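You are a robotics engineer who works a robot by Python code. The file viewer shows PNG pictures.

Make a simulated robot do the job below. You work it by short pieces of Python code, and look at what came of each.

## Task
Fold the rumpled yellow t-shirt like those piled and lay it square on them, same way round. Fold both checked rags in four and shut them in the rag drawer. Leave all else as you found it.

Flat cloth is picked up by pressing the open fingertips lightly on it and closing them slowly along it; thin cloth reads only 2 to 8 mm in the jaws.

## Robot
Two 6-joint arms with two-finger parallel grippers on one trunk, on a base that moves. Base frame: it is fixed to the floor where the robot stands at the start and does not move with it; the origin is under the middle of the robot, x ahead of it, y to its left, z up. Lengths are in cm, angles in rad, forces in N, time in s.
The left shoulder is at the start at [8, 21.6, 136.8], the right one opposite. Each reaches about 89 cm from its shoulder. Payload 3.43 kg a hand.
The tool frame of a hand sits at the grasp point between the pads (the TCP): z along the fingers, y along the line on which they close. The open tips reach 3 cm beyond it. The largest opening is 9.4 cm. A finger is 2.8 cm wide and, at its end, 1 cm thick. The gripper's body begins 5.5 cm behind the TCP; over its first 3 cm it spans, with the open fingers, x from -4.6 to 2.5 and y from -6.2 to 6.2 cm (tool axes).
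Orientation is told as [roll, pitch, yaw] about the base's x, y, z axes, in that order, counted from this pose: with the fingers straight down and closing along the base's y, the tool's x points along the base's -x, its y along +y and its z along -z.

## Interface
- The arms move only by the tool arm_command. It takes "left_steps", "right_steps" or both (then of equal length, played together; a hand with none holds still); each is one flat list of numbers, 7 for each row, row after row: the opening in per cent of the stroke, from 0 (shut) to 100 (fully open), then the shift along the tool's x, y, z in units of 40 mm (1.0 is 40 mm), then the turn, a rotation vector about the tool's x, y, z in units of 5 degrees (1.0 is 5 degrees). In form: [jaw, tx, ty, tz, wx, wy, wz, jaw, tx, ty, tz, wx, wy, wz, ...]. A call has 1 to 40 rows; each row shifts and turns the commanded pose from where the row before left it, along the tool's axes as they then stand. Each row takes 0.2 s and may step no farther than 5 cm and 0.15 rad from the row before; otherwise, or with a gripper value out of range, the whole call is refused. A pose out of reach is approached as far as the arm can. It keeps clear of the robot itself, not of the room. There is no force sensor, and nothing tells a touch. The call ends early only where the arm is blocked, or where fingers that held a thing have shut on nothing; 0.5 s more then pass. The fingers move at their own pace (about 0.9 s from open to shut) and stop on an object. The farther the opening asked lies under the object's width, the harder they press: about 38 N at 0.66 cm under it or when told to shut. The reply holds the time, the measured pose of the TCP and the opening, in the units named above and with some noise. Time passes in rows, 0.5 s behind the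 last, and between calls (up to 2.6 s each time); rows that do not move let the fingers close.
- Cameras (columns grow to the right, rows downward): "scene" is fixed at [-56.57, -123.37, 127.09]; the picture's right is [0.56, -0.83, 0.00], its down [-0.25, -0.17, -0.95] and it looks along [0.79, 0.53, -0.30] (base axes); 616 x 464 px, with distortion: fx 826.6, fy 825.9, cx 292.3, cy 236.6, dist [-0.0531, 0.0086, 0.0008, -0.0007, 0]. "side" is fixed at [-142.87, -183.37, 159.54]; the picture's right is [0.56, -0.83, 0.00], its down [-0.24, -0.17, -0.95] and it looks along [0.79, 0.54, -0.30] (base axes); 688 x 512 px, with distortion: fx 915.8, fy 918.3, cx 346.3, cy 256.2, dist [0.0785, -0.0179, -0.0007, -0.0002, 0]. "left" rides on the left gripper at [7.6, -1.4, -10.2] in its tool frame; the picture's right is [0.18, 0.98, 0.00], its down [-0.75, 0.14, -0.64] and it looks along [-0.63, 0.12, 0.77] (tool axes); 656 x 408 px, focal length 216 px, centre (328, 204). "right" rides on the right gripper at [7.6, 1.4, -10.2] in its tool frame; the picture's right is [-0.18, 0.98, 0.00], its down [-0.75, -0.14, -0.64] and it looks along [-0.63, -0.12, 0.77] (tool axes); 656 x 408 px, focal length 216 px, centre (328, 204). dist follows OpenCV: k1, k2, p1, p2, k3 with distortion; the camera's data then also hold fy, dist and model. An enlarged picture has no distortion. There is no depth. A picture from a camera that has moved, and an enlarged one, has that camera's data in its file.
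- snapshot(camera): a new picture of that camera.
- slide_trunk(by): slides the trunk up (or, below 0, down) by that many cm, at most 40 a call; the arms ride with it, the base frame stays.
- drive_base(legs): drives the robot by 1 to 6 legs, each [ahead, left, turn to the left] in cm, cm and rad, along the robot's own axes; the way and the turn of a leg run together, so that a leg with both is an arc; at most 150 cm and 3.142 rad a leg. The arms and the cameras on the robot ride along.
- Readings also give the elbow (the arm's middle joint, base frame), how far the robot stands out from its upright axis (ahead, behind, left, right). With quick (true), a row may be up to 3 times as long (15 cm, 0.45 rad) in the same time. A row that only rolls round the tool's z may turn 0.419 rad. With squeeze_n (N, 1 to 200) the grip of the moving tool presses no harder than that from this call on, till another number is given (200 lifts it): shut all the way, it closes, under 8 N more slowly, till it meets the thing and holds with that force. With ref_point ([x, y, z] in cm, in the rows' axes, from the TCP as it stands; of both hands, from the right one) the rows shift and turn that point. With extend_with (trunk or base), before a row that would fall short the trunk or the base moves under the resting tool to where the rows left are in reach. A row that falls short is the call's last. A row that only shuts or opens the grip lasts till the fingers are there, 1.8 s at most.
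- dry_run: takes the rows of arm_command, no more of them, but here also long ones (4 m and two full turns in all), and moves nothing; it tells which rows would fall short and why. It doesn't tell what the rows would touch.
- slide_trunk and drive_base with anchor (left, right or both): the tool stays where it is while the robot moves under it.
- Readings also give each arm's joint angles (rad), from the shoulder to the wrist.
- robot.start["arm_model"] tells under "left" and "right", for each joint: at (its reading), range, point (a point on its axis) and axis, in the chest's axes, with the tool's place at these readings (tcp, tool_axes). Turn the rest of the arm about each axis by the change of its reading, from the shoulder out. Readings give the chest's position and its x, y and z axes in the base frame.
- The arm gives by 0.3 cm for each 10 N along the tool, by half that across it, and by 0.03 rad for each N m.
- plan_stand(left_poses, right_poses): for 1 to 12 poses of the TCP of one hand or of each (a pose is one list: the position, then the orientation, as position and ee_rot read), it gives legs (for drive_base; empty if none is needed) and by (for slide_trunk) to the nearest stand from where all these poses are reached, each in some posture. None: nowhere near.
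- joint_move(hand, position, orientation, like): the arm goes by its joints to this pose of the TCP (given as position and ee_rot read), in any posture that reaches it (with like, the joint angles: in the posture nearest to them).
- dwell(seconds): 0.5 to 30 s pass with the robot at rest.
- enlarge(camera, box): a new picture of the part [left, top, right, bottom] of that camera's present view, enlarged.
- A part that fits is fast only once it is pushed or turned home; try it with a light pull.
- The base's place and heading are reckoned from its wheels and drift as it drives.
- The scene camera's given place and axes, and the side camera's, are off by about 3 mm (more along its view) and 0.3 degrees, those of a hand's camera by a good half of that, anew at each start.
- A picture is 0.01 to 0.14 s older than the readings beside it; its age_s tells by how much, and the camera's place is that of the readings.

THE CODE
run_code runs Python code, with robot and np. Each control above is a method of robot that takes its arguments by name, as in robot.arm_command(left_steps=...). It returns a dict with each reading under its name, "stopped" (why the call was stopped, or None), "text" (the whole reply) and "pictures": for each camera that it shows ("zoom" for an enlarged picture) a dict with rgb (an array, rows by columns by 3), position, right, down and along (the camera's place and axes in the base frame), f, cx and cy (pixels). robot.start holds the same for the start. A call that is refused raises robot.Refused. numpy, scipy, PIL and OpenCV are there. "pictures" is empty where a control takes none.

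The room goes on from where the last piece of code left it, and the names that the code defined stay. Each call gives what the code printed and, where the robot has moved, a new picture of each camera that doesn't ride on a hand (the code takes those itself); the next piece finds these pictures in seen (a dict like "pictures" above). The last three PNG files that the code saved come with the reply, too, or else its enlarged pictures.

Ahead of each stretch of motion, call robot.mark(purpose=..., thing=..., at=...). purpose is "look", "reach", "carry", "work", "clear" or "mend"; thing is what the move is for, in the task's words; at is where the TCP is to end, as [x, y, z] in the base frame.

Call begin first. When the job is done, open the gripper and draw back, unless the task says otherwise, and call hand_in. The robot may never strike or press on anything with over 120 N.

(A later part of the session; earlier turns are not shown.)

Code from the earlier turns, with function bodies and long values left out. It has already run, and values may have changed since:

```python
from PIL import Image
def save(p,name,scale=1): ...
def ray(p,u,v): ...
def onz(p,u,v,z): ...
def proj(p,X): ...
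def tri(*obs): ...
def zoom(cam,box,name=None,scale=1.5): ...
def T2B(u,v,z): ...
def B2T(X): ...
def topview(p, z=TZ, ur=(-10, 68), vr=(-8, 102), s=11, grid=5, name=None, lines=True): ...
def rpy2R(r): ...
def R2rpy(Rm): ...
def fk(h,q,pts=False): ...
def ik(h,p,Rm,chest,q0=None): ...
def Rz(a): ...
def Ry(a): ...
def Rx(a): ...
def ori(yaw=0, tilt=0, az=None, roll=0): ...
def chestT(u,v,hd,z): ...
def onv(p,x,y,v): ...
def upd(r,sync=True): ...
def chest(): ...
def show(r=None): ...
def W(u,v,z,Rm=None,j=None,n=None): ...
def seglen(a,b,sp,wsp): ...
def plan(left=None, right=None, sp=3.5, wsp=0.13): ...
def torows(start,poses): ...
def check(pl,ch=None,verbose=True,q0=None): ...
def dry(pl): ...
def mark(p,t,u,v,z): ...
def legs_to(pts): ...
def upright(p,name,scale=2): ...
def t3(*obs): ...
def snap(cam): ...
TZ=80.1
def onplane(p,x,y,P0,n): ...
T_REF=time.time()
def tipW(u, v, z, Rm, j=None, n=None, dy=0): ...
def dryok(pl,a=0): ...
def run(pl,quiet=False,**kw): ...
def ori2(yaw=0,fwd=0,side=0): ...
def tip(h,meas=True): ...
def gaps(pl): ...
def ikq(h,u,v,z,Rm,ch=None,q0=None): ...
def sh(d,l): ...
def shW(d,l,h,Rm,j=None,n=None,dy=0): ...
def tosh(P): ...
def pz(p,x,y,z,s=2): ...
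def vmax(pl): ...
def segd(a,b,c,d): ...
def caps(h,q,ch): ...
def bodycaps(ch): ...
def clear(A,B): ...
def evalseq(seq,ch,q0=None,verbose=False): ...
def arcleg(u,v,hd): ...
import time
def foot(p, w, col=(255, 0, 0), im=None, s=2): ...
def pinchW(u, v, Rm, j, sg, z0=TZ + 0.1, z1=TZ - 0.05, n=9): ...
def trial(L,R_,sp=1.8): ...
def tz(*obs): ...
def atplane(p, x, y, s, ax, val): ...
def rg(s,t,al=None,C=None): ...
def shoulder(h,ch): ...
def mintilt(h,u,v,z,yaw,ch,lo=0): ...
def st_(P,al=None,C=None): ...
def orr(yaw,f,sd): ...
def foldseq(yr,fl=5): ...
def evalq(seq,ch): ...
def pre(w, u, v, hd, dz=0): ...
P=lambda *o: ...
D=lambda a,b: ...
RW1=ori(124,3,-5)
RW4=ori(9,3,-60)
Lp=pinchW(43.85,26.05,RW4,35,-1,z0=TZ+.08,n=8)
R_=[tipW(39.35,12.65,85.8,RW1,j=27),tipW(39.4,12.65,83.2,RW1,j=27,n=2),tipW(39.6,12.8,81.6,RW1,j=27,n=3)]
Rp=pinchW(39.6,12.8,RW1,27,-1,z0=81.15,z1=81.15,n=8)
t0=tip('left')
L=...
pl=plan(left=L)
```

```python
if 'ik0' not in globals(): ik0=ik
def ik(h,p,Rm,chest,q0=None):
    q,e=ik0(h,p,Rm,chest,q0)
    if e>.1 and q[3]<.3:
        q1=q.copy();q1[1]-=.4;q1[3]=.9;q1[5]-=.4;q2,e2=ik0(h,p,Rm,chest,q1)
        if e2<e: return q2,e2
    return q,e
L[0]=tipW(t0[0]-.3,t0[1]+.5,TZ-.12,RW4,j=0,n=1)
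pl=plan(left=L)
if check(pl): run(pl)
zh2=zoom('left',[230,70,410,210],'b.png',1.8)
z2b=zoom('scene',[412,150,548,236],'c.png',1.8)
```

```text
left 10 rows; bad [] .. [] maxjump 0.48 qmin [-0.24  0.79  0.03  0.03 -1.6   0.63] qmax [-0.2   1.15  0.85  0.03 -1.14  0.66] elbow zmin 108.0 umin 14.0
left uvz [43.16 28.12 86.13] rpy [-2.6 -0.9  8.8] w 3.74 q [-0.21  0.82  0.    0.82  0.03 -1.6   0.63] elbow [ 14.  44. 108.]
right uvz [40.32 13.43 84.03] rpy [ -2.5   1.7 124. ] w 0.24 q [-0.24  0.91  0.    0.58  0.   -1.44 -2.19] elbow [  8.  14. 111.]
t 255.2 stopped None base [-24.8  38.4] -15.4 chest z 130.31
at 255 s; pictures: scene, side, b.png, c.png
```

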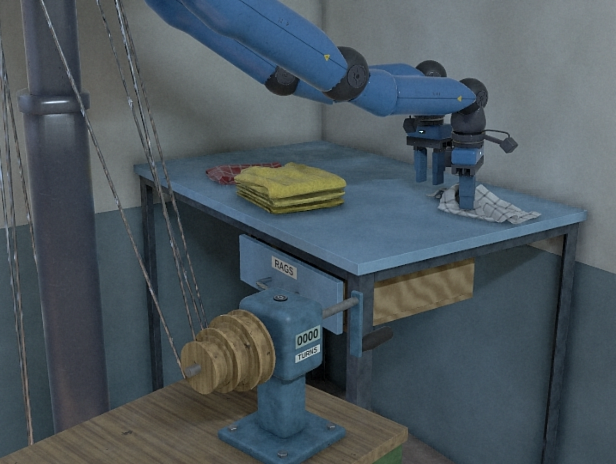

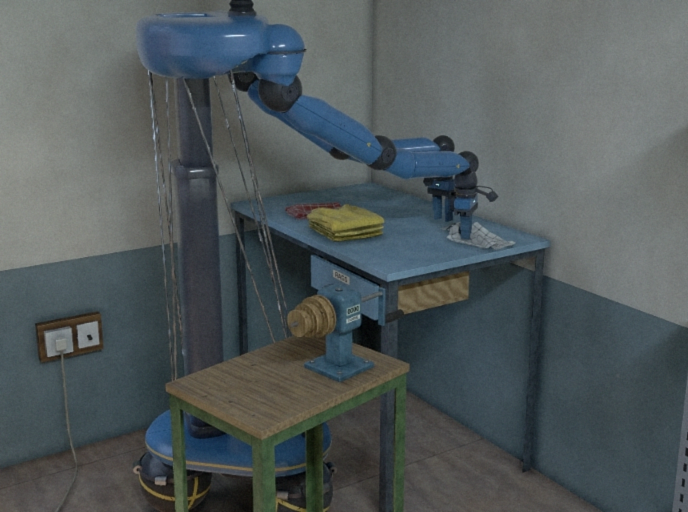

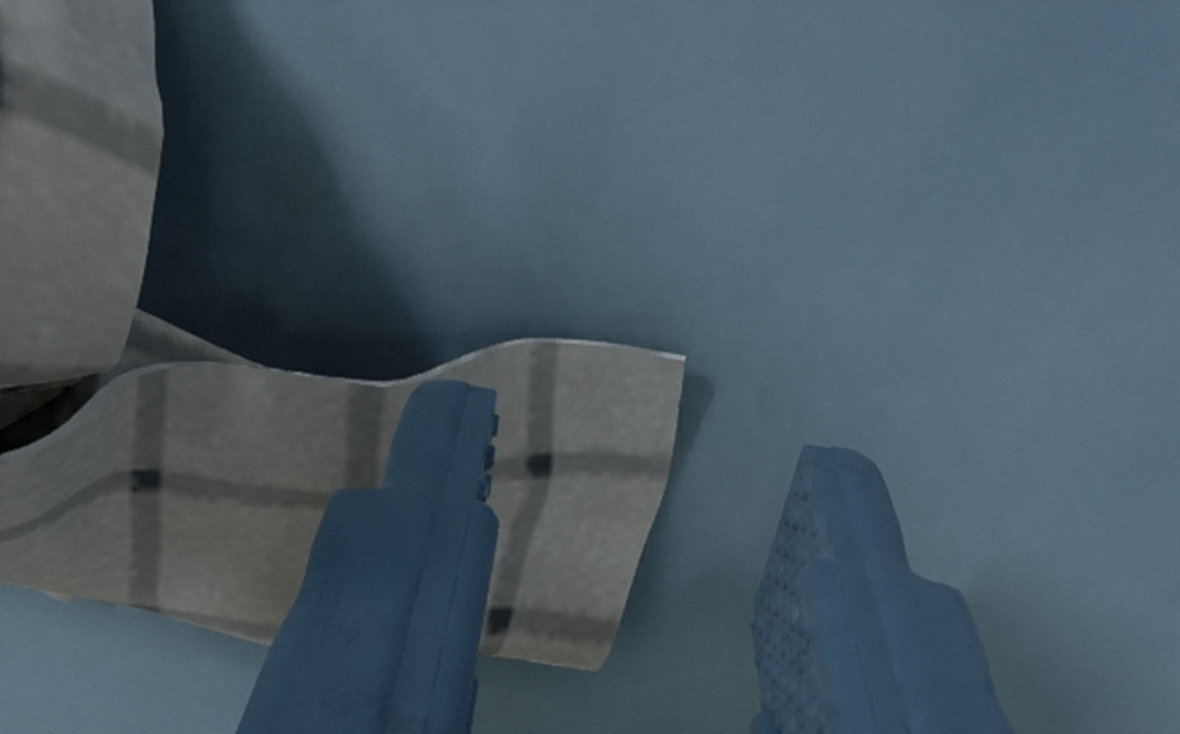

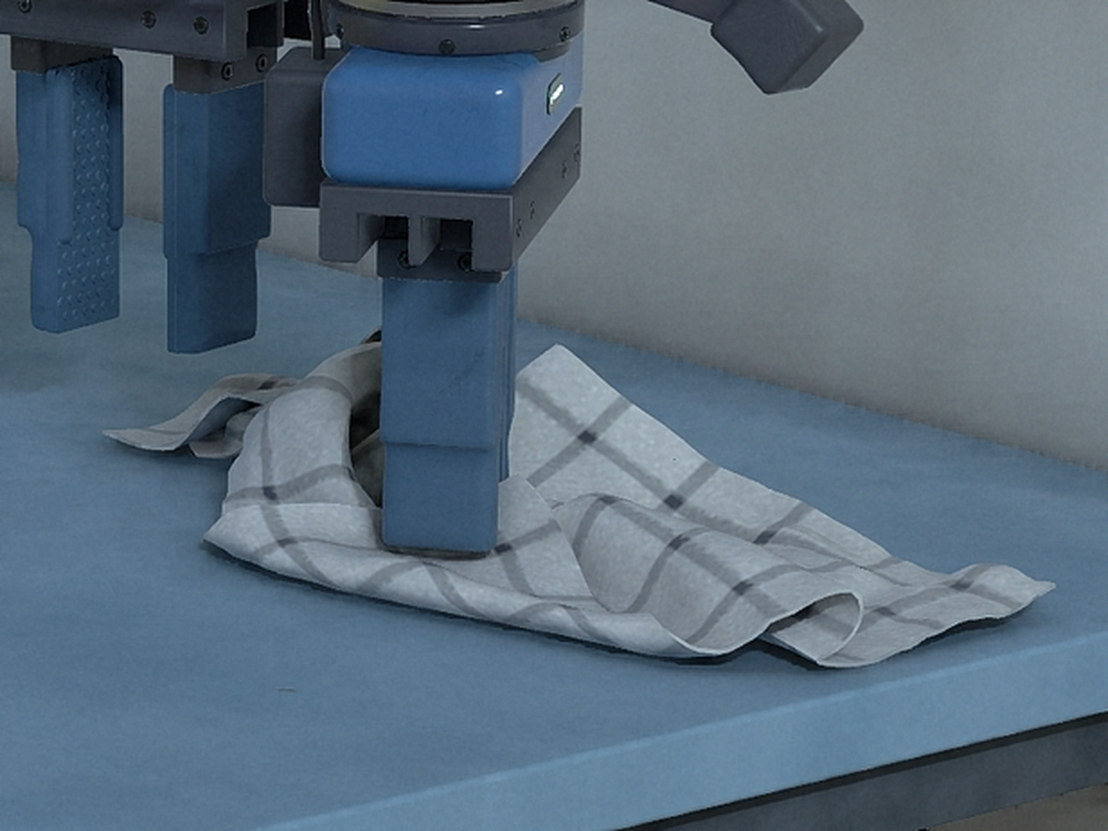

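```python
c=pz(zh2,686,356,80.55,1.8);e=pz(zh2,668,465,80.5,1.8);x=pz(zh2,540,463,80.4,1.8);print(c,e,x,pz(zh2,600,670,80.6,1.8))
print('under',pz(z2b,195,455,79.7,1.8),pz(z2b,105,432,80.1,1.8))
d=(e-c)[:2];yw=np.degrees(np.arctan2(d[1],d[0]));print(yw)
d=d/np.linalg.norm(d);n=np.array([-d[1],d[0]])
m=c[:2]+1.25*d-0.55*n
RW4=ori(yw,2.5,-70)
Lp=pinchW(m[0],m[1],RW4,36,-1,z0=TZ+.03,z1=TZ-.1,n=8)
Image.fromarray(foot(zh2,Lp[0],s=1.8)).save('a.png')
print(m,evalq([dict(left=Lp[0]),dict(left=Lp[1])],chest()))
```

```text
[42.  28.4 80.6] [43.8 28.8 80.5] [44.5 26.9 80.4] [47.9 29.1 80.6]
under [43.2 26.2 79.7] [41.8 28.4 80.1]
12.528807709151595
[43.33954558 28.13426019] [0.0, 99.0, 19.79, 0.22, 109.12]
at 255 s; pictures: a.png
```

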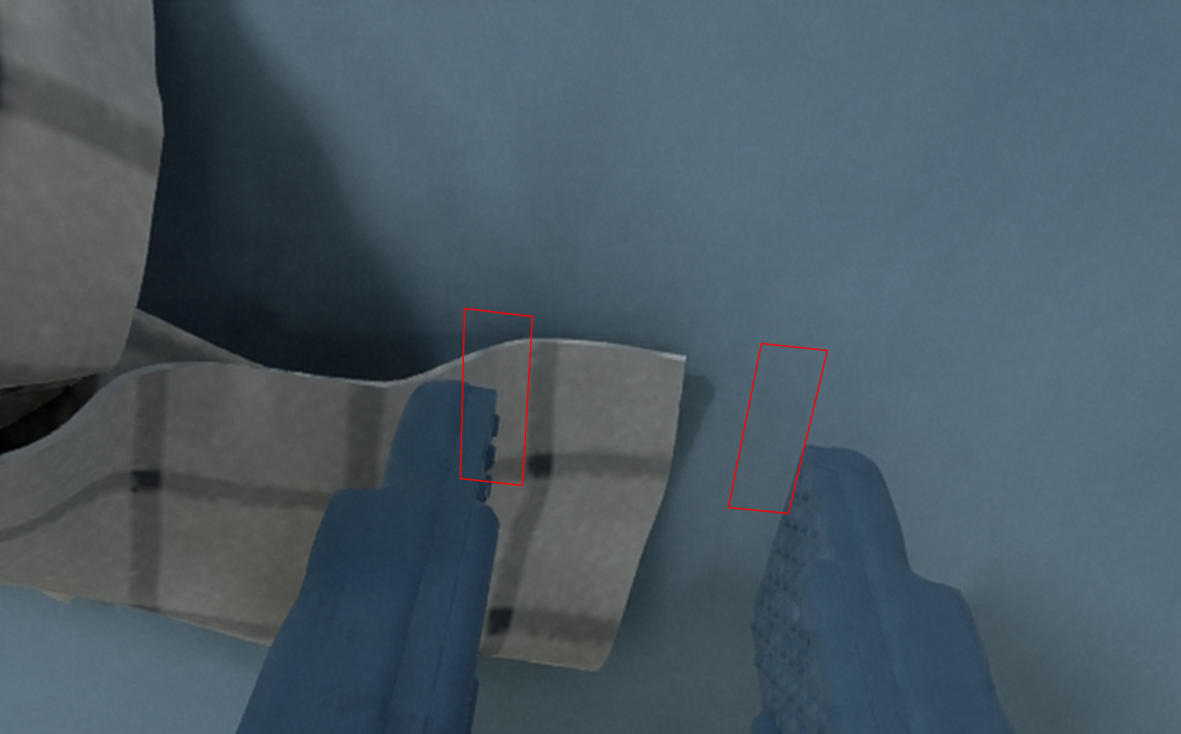

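```python
mark('reach','white checked rag',43.7,26.6,83)
Lp[0]['n']=3
pl=plan(left=Lp+[dict(p=None,R=None,j=0,n=2)])
if check(pl): run(pl)
zh2=zoom('left',[230,70,410,210],'b.png',1.6)
z2b=zoom('scene',[412,150,548,236],'c.png',1.6)
```

```text
left 13 rows; bad [] .. [] maxjump 0.06 qmin [-0.22  0.82  0.51  0.03 -1.56  0.65] qmax [-0.2   0.92  0.78  0.03 -1.4   0.71] elbow zmin 108.0 umin 14.0
left off cmd by [ 0.11 -0.04  0.29]
left uvz [43.74 26.71 83.28] rpy [-2.3 -0.6 12.5] w 0.24 q [-0.22  0.93  0.    0.5   0.02 -1.4   0.71] elbow [ 16.  42. 112.]
right uvz [40.25 13.47 84.08] rpy [ -2.5   1.8 124. ] w 0.24 q [-0.24  0.91  0.    0.58  0.   -1.43 -2.19] elbow [  8.  14. 111.]
t 257.9 stopped None base [-24.8  38.4] -15.4 chest z 130.31
at 258 s; pictures: scene, side, b.png, c.png
```

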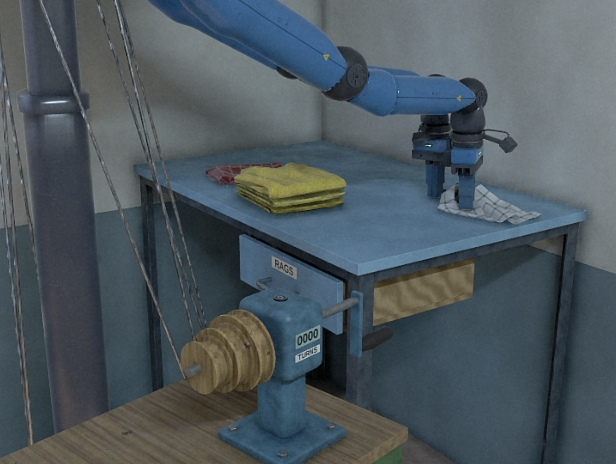

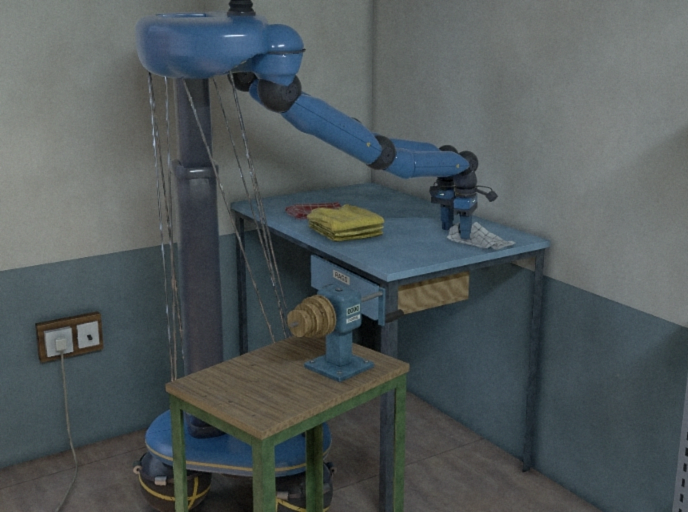

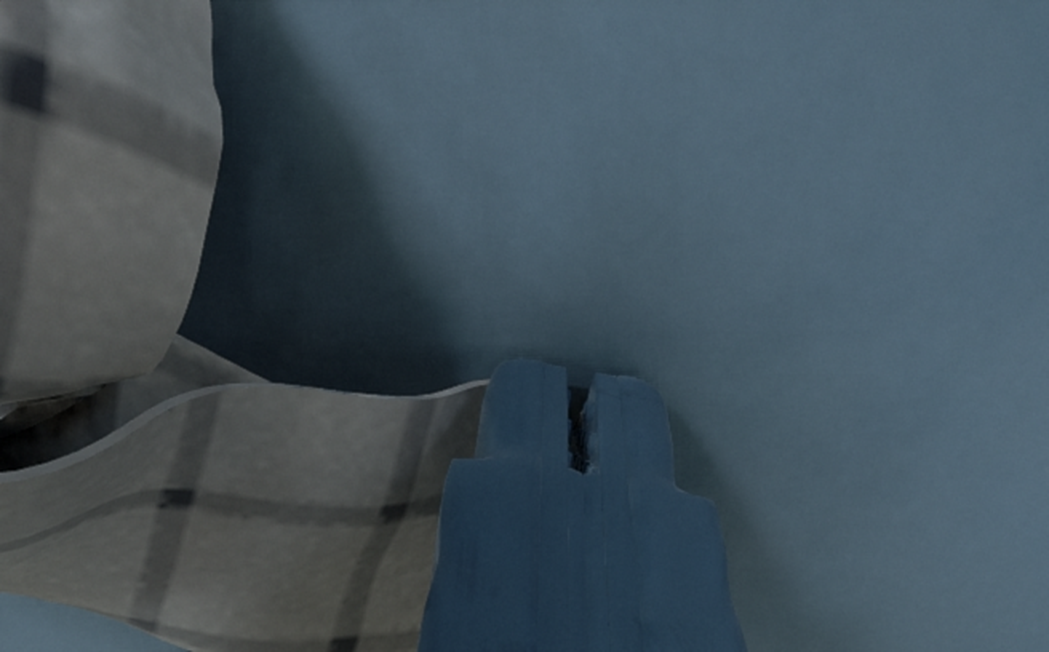

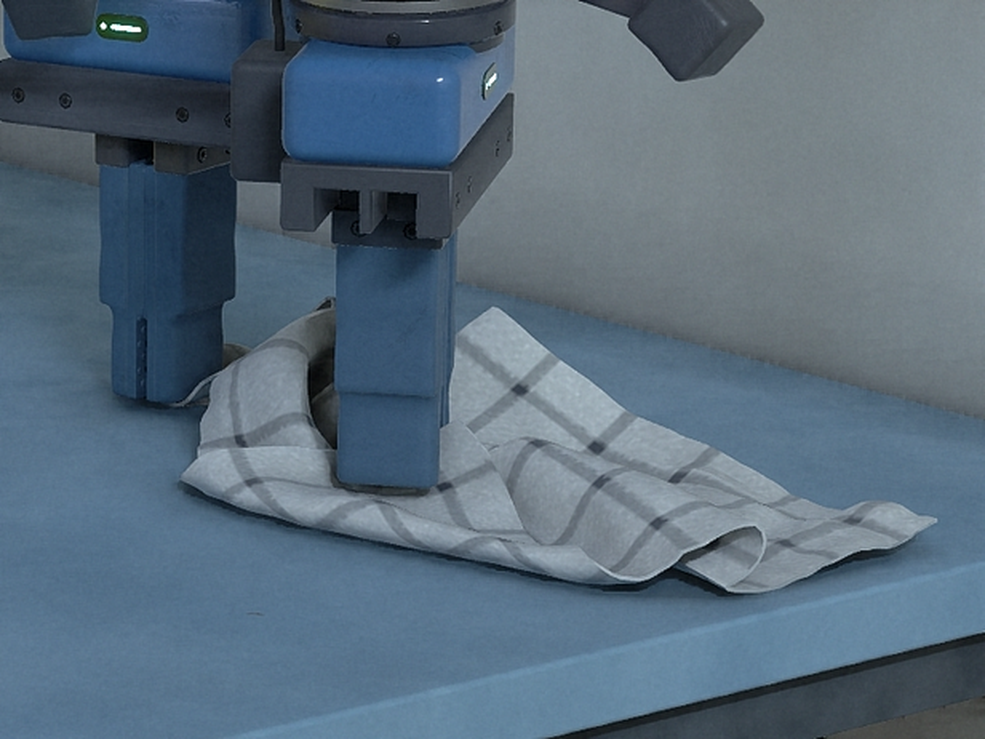

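```python
mark('work','white checked rag',33,17,114)
L=[tipW(43.5,26.6,84,RW4,n=3),tipW(43,25.5,90,ori(-15,12,-30)),tipW(42.5,23,95,ori(-52,20,-30))]
R_=[tipW(39.6,13,85,ori(118,4,-5)),tipW(33,11,90.5,ori(82,14,-5)),tipW(24.5,10.5,95,ori(36,30,-5))]
pl=plan(left=L,right=R_,sp=2.8,wsp=.145)
print(gaps(pl),evalq([dict(left=a,right=b) for a,b in zip(L,R_)],chest()))
if check(pl) and run(pl,quiet=True):
    r=robot.slide_trunk(by=16);upd(r);show()
pl_=snap('left');pr_=snap('right')
save(pr_,'a.png',1.5);save(pl_,'b.png',1.5)
z1=zoom('scene',[340,20,560,250],'c.png',2)
```

```text
[13.8 14.  14.2 14.7 15.3 16.  16.8 17.6 18.1 18.7 19.4 20.2 21.  21.9] [0.0, 1.7, 3.89, 0.3, 95.58]
left 14 rows; bad [] .. [] maxjump 0.12 qmin [-0.3   0.7   0.59 -0.02 -1.72 -0.35] qmax [-0.22  0.9   1.37  0.03 -1.46  0.71] elbow zmin 105.0 umin 11.0
right 14 rows; bad [] .. [] maxjump 0.19 qmin [-0.24  0.2   0.68 -0.   -1.86 -2.16] qmax [-0.16  0.87  2.15  0.04 -1.5  -0.73] elbow zmin 96.0 umin -12.0
left uvz [ 41.61  23.39 113.58] rpy [  7.8 -18.4 -53.3] w 0.22 q [-0.3   0.7   0.    1.38 -0.02 -1.73 -0.35] elbow [ 11.  43. 121.]
right uvz [ 22.99  10.6  113.43] rpy [-20.6 -22.1  39.9] w 0.24 q [-0.16  0.2   0.    2.16  0.01 -1.83 -0.73] elbow [-12.  14. 112.]
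t 264.0 stopped None base [-24.8  38.4] -15.4 chest z 146.24
at 265 s; pictures: scene, side, a.png, b.png, c.png
```

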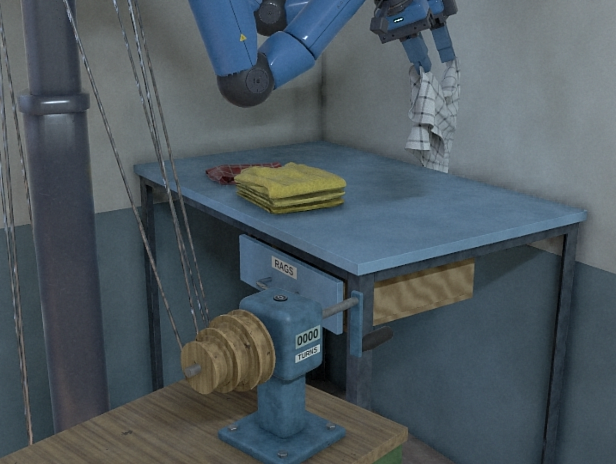

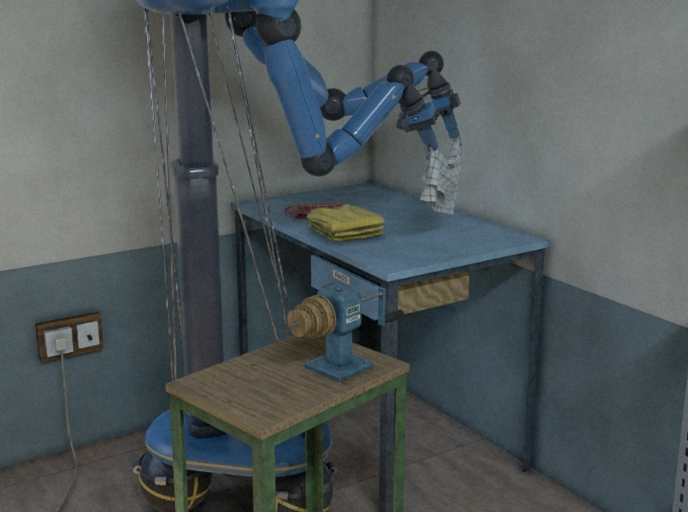

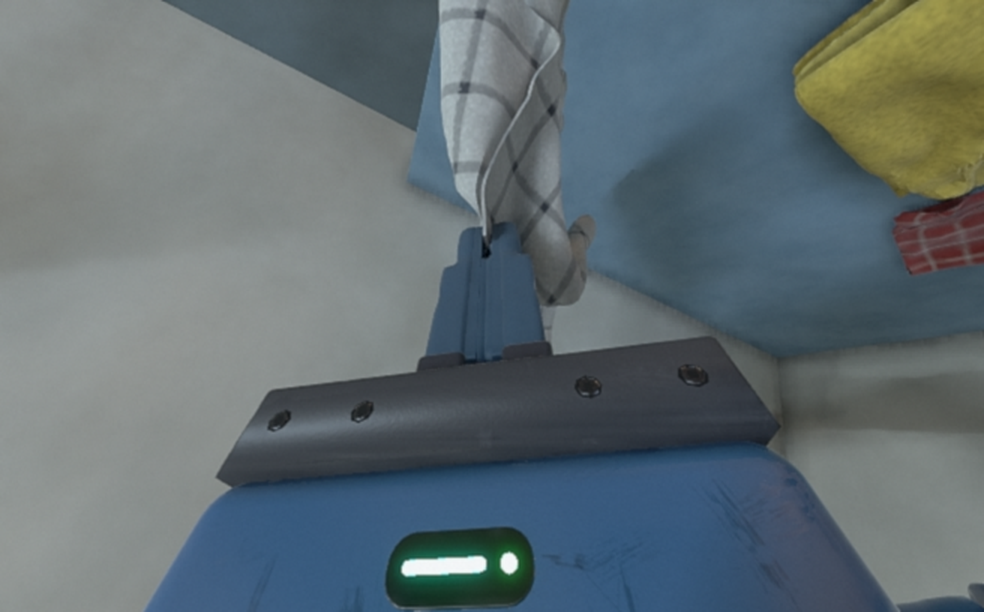

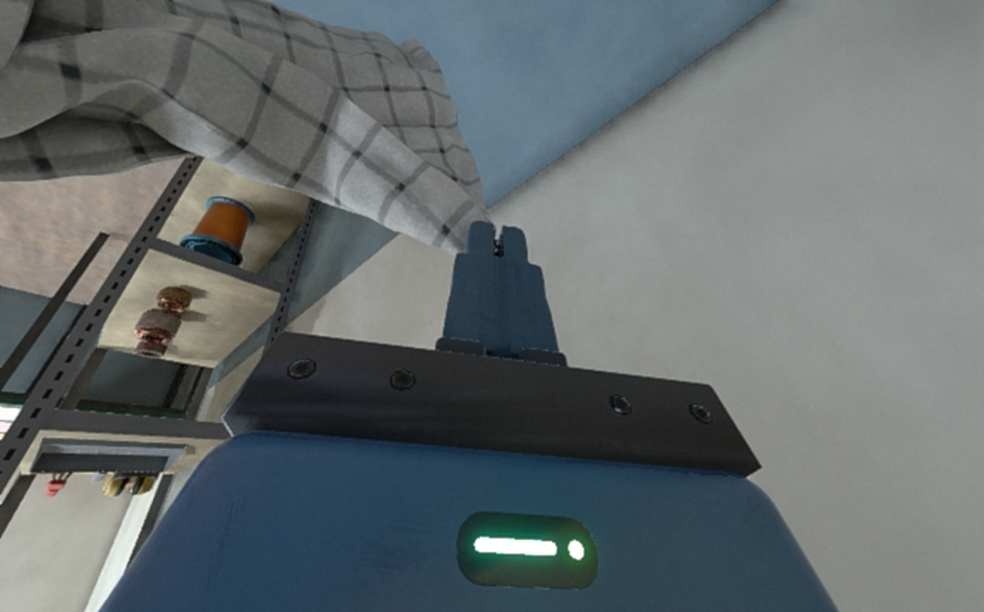

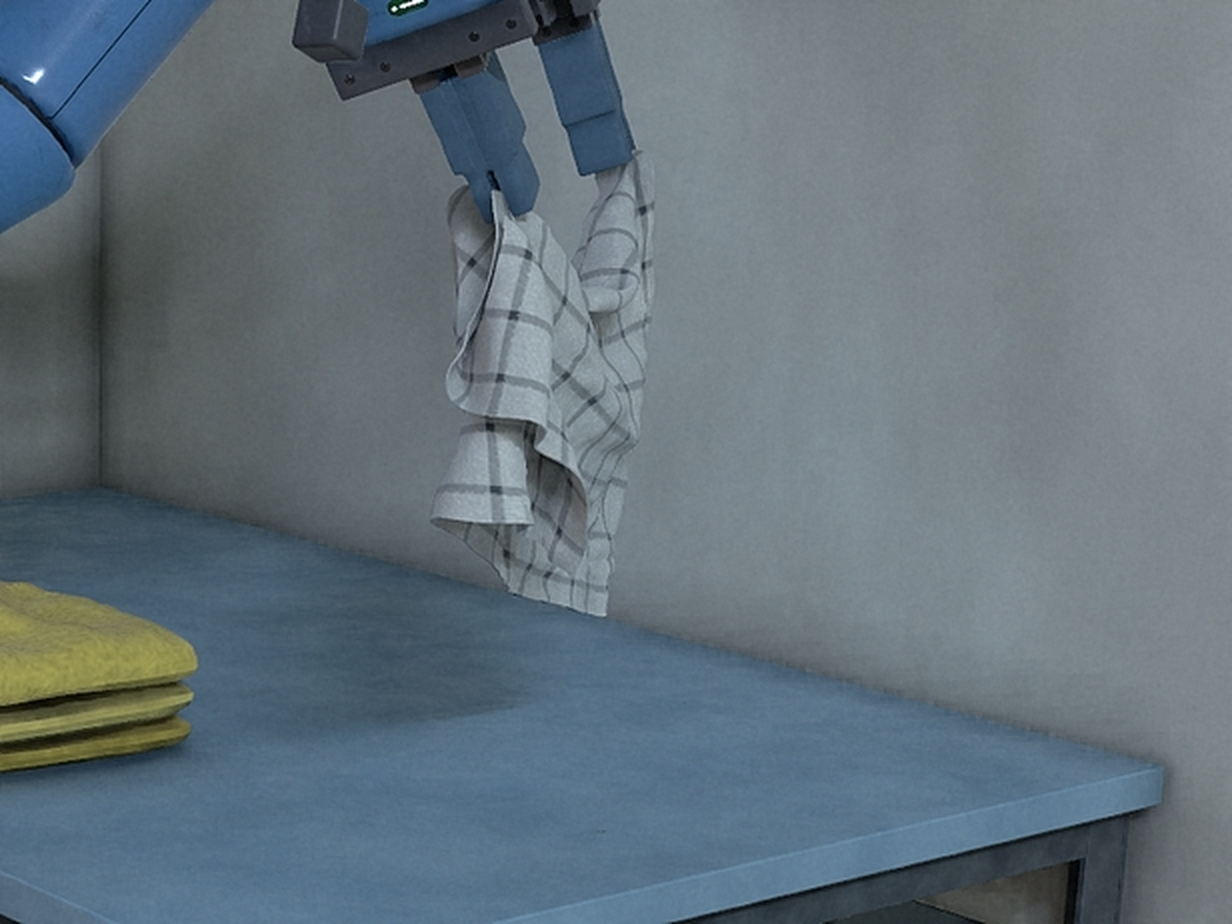

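```python
print((time.time()-T_REF)/60)
AL=12.;CC=np.array([23.5,16.5])
for st in ((-24.8,38.4,-15.4,146.2),(-24.8,38.4,-15.4,150.5),(-28,39,-25,148)):
    ch=chestT(*st);print(st)
    for t,zz in ((-13,108.5),(0,98),(12,92.5),(-5,81.3)):
        print('  ',t,zz,'L',mintilt('left',*rg(16.7,t),zz,-78,ch),'R',mintilt('right',*rg(-16.7,t),zz,12,ch))
zl=zoom('left',[0,0,340,190],'a.png',2)
```

```text
93.06126328309377
(-24.8, 38.4, -15.4, 146.2)
   -13 108.5 L (20, -43, [-0.48, 1.06, 0.59, 0.0, -1.3, -0.62], np.float64(21.2)) R None
   0 98 L (0, -36, [-0.36, 0.98, 0.46, -0.0, -1.44, -0.73], np.float64(21.3)) R (8, -5, [-0.19, -0.19, 2.24, 0.0, -1.91, -0.29], np.float64(3.3))
   12 92.5 L (0, -28, [-0.21, 0.58, 1.04, -0.0, -1.62, -0.88], np.float64(13.6)) R (0, 19, [-0.59, -0.17, 2.05, 0.0, -1.88, 0.12], np.float64(-0.0))
   -5 81.3 L None R (0, -13, [-0.04, -0.09, 1.62, 0.0, -1.53, -0.44], np.float64(3.8))
(-24.8, 38.4, -15.4, 150.5)
   -13 108.5 L (24, -43, [-0.48, 0.97, 0.61, 0.0, -1.17, -0.62], np.float64(19.7)) R (20, -25, [0.17, -0.08, 2.31, 0.0, -1.88, -0.64], np.float64(4.9))
   0 98 L (4, -36, [-0.36, 0.94, 0.4, 0.0, -1.27, -0.73], np.float64(20.6)) R (0, -5, [-0.19, -0.13, 2.05, 0.0, -1.92, -0.29], np.float64(3.3))
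   12 92.5 L (0, -28, [-0.21, 0.61, 0.86, -0.0, -1.47, -0.88], np.float64(14.4)) R (0, 19, [-0.59, -0.18, 1.92, 0.0, -1.74, 0.12], np.float64(0.2))
   -5 81.3 L None R (0, -13, [-0.04, -0.07, 1.46, 0.0, -1.39, -0.44], np.float64(3.9))
(-28, 39, -25, 148)
   -13 108.5 L (16, -42, [-0.29, 1.12, 0.43, 0.0, -1.27, -0.64], np.float64(24.5)) R (20, -22, [-0.06, 0.13, 2.16, 0.0, -1.94, -0.59], np.float64(4.6))
   0 98 L (0, -34, [-0.16, 0.94, 0.49, -0.0, -1.43, -0.76], np.float64(22.9)) R (4, -5, [-0.35, 0.04, 1.95, 0.0, -1.92, -0.29], np.float64(2.2))
   12 92.5 L (0, -26, [-0.01, 0.56, 1.02, -0.0, -1.58, -0.91], np.float64(15.5)) R (0, 14, [-0.68, 0.01, 1.81, 0.0, -1.82, 0.04], np.float64(-0.9))
   -5 81.3 L None R (0, -12, [-0.23, 0.12, 1.33, 0.0, -1.45, -0.42], np.float64(3.2))
at 266 s; pictures: a.png
```

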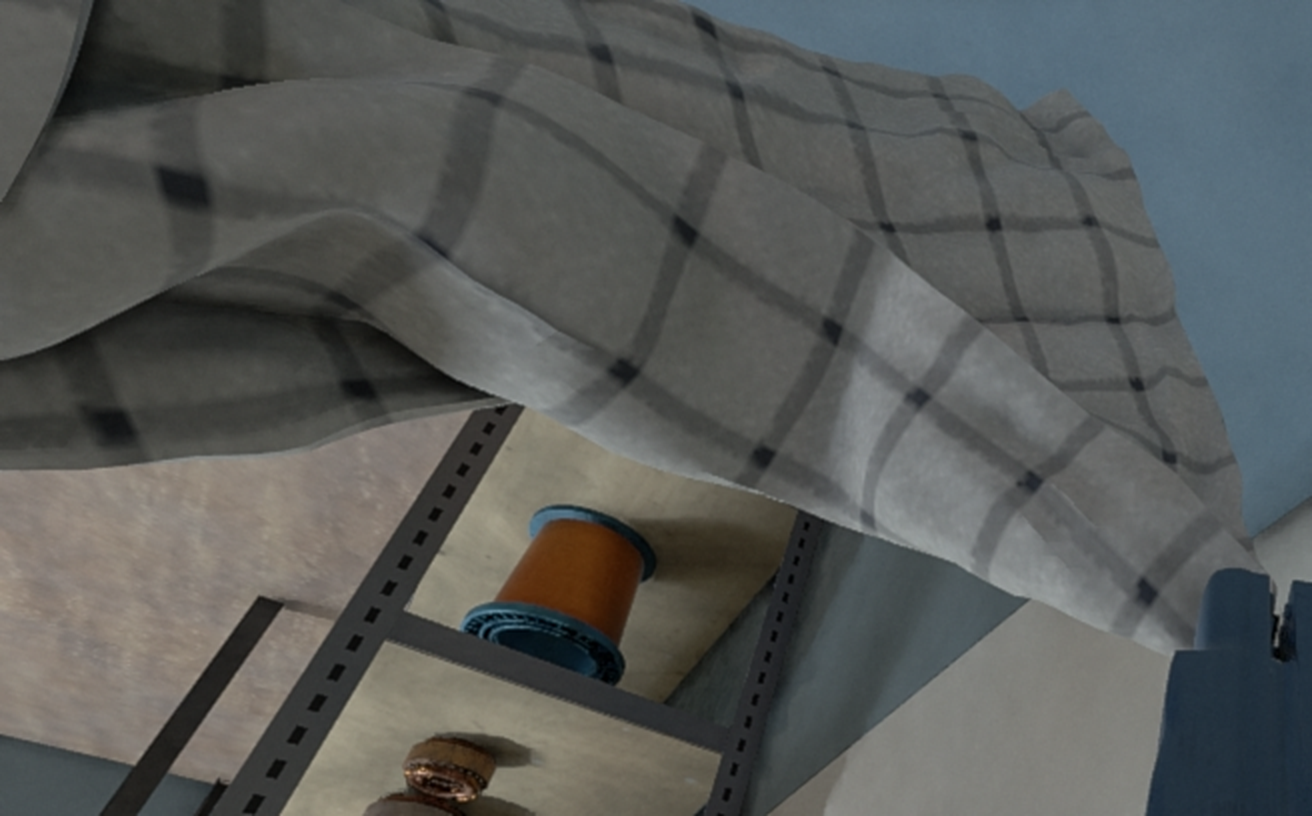

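```python
AL=14.;CC=np.array([24.,17.5])
for st in ((-24.8,38.4,-15.4),(-26,38,-24)):
    for cz,t,zz in ((146.2,-12,107.5),(146.2,-5,102),(146.2,11,95.5),(140,11,89.3),(140,2,88),(140,-5,81.3),(143,-5,81.3)):
        ch=chestT(*st,cz)
        print(st,cz,t,zz,'L',mintilt('left',*rg(16.7,t),zz,-76,ch),'R',mintilt('right',*rg(-16.7,t),zz,14,ch))
```

```text
(-24.8, 38.4, -15.4) 146.2 -12 107.5 L (16, -41, [-0.44, 1.08, 0.53, 0.0, -1.33, -0.61], np.float64(21.9)) R (64, -22, [0.12, -0.58, 2.39, 0.0, -0.7, -0.64], np.float64(6.0))
(-24.8, 38.4, -15.4) 146.2 -5 102 L (4, -37, [-0.38, 1.07, 0.41, 0.0, -1.41, -0.67], np.float64(22.5)) R (16, -12, [-0.06, -0.16, 2.33, 0.0, -1.89, -0.46], np.float64(4.1))
(-24.8, 38.4, -15.4) 146.2 11 95.5 L (0, -27, [-0.2, 0.58, 1.14, -0.0, -1.72, -0.86], np.float64(13.6)) R (4, 17, [-0.57, -0.19, 2.16, 0.0, -1.9, 0.05], np.float64(0.5))
(-24.8, 38.4, -15.4) 140 11 89.3 L (0, -27, [-0.2, 0.58, 1.14, -0.0, -1.72, -0.86], np.float64(13.4)) R (4, 17, [-0.57, -0.19, 2.16, 0.0, -1.9, 0.05], np.float64(0.2))
(-24.8, 38.4, -15.4) 140 2 88 L (0, -33, [-0.31, 0.88, 0.55, -0.0, -1.43, -0.74], np.float64(19.5)) R (0, 0, [-0.27, -0.12, 2.06, 0.0, -1.94, -0.25], np.float64(2.4))
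(-24.8, 38.4, -15.4) 140 -5 81.3 L (24, -37, [-0.38, 0.79, 0.43, 0.0, -0.8, -0.67], np.float64(16.7)) R (0, -12, [-0.06, -0.08, 1.81, 0.0, -1.72, -0.46], np.float64(3.6))
(-24.8, 38.4, -15.4) 143 -5 81.3 L (36, -37, [-0.38, 0.66, 0.48, 0.0, -0.52, -0.67], np.float64(13.6)) R (0, -12, [-0.06, -0.08, 1.71, 0.0, -1.63, -0.46], np.float64(3.6))
(-26, 38, -24) 146.2 -12 107.5 L (8, -40, [-0.28, 1.11, 0.48, 0.0, -1.46, -0.63], np.float64(24.5)) R (24, -19, [-0.08, 0.04, 2.28, 0.0, -1.9, -0.58], np.float64(3.8))
(-26, 38, -24) 146.2 -5 102 L (0, -36, [-0.22, 0.97, 0.62, -0.0, -1.59, -0.69], np.float64(22.7)) R (16, -10, [-0.24, -0.04, 2.21, 0.0, -1.89, -0.42], np.float64(2.9))
(-26, 38, -24) 146.2 11 95.5 L (0, -25, [-0.02, 0.5, 1.28, -0.0, -1.78, -0.89], np.float64(13.5)) R (4, 16, [-0.69, -0.06, 2.03, 0.0, -1.91, 0.03], np.float64(-0.9))
(-26, 38, -24) 140 11 89.3 L (0, -25, [-0.02, 0.5, 1.28, -0.0, -1.78, -0.89], np.float64(13.2)) R (4, 16, [-0.69, -0.06, 2.03, 0.0, -1.91, 0.03], np.float64(-1.2))
(-26, 38, -24) 140 2 88 L (0, -32, [-0.14, 0.72, 0.84, -0.0, -1.57, -0.77], np.float64(17.9)) R (0, 1, [-0.43, 0.0, 1.93, 0.0, -1.93, -0.23], np.float64(1.2))
(-26, 38, -24) 140 -5 81.3 L (16, -36, [-0.22, 0.77, 0.5, 0.0, -1.0, -0.69], np.float64(18.3)) R (0, -10, [-0.24, 0.04, 1.67, 0.0, -1.71, -0.42], np.float64(2.5))
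(-26, 38, -24) 143 -5 81.3 L (24, -36, [-0.22, 0.68, 0.54, 0.0, -0.8, -0.69], np.float64(16.0)) R (0, -10, [-0.24, 0.04, 1.58, 0.0, -1.62, -0.42], np.float64(2.7))
at 266 s; pictures: none, as the robot has not moved
```

```python
stand=(-26,38,-24)
mark('work','white checked rag',27,6,111)
L=[pre(tipW(*rg(16.2,-11.5),108.5,ori(-76,12,-40)),*stand)];R_=[pre(tipW(*rg(-13.8,-11.5),108.5,ori(14,24,-19)),*stand)]
pl=plan(left=L,right=R_,sp=2,wsp=.08)
print(gaps(pl))
if check(pl) and run(pl,quiet=True):
    r=robot.drive_base(legs=[arcleg(*stand)]);upd(r);show()
print(st_(tip('left')),st_(tip('right')))
pl_=snap('left');pr_=snap('right')
save(pr_,'a.png',1.5);save(pl_,'b.png',1.5)
z1=zoom('scene',[340,30,560,260],'c.png',2.2)
```

```text
[23.8 25.8 27.9 30. ]
left 4 rows; bad [] .. [] maxjump 0.17 qmin [-0.29  0.75  0.83 -0.01 -1.7  -0.63] qmax [-0.28  0.96  1.27  0.   -1.57 -0.42] elbow zmin 122.0 umin 12.0
right 4 rows; bad [] .. [] maxjump 0.05 qmin [-0.16  0.11  2.18 -0.03 -1.92 -0.68] qmax [-0.15  0.18  2.23 -0.   -1.85 -0.53] elbow zmin 111.0 umin -15.0
left uvz [ 41.81  10.43 111.58] rpy [  7.1  -9.4 -76.7] w 0.22 q [-0.28  0.96  0.    0.83  0.   -1.58 -0.63] elbow [ 14.  34. 128.]
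right uvz [ 12.11   3.16 111.35] rpy [-13.8 -20.2  16.8] w 0.24 q [-0.15  0.11  0.    2.23 -0.03 -1.92 -0.53] elbow [-20.  13. 111.]
t 268.7 stopped None base [-25.9  37.7] -23.9 chest z 146.24
[ 15.9 -11.7] [-14.  -11.7]
at 270 s; pictures: scene, side, a.png, b.png, c.png
```

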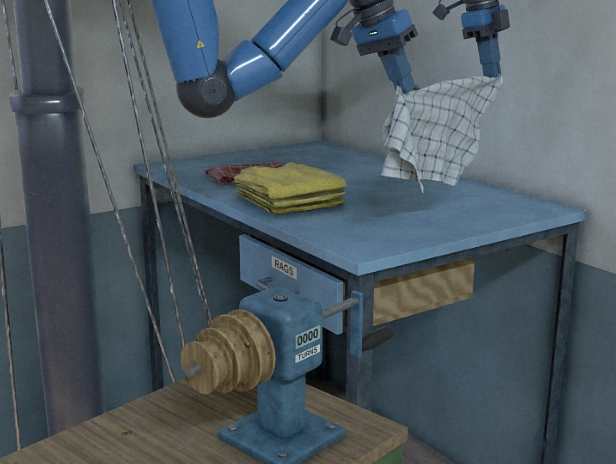

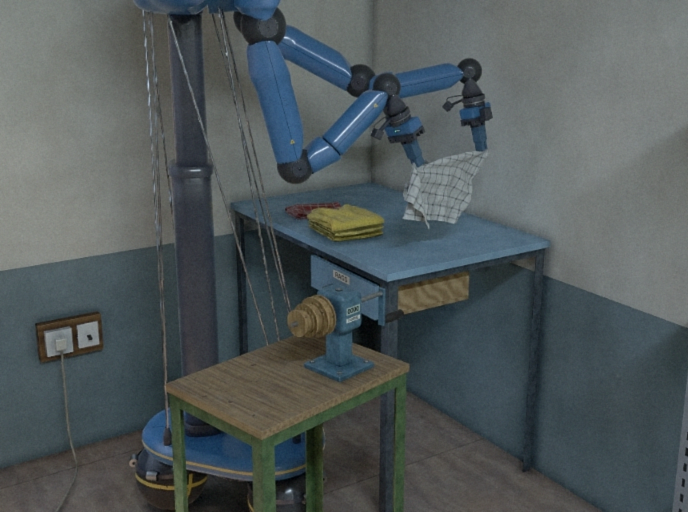

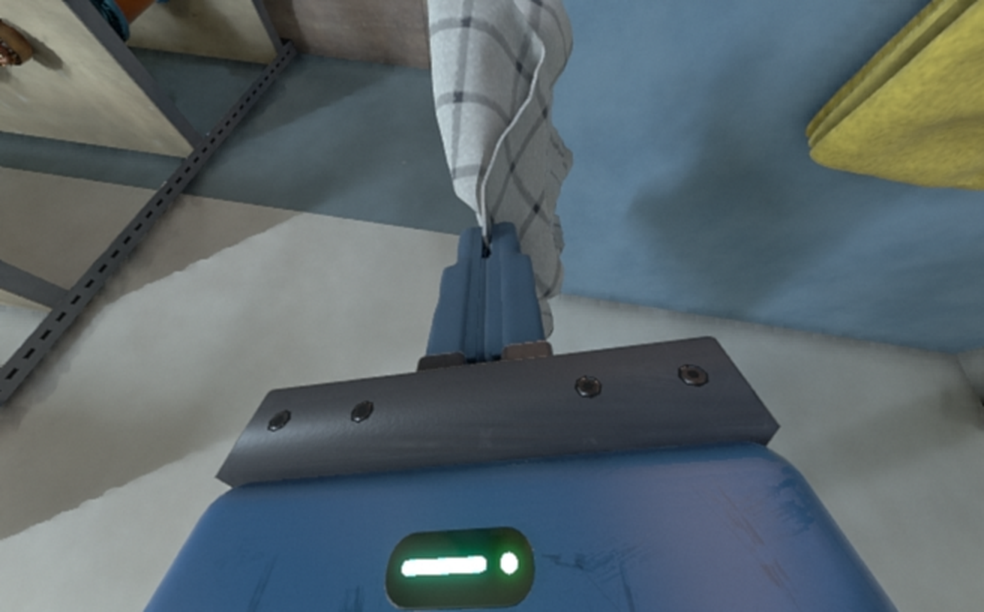

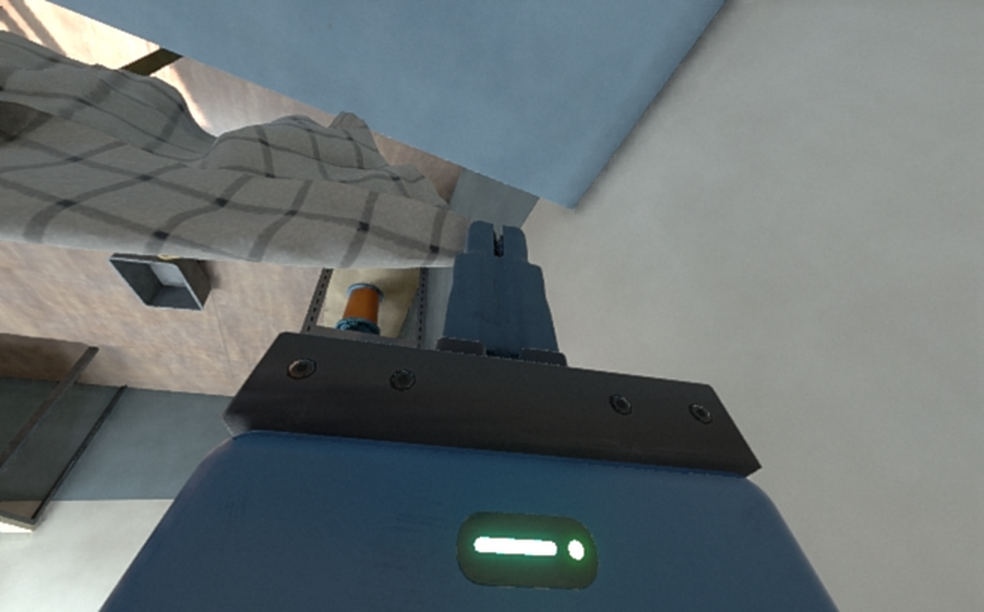

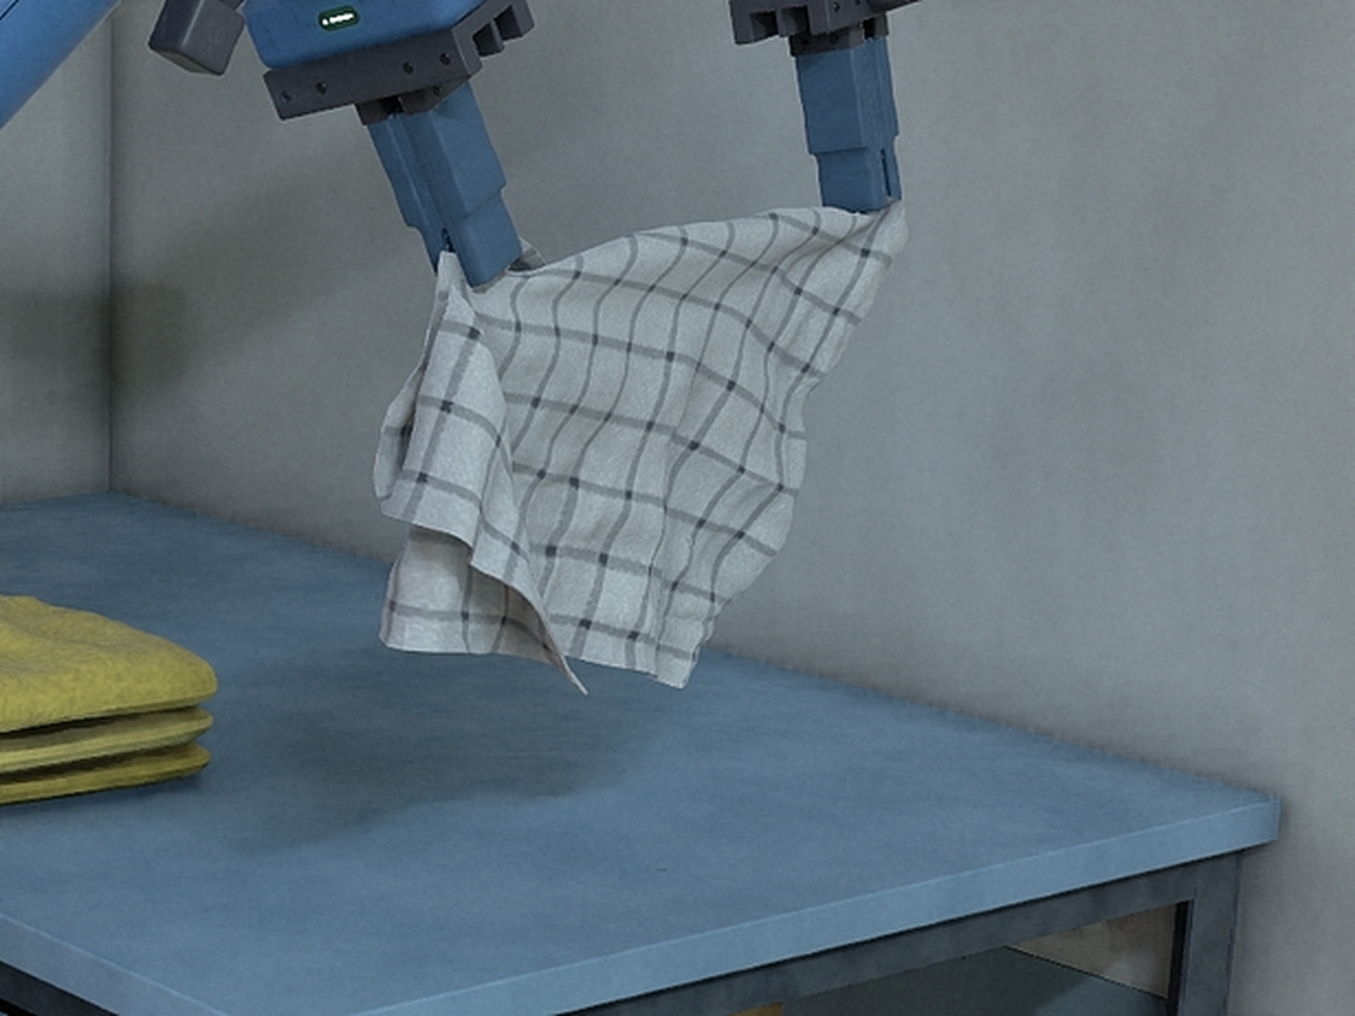

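```python
za=zoom('scene',[378,72,468,200],'a.png',2.4)
zb=zoom('right',[255,0,415,240],'b.png',2.4)
zc2=zoom('left',[0,0,340,200],'c.png',2)
```

```text
at 273 s; pictures: a.png, b.png, c.png
```

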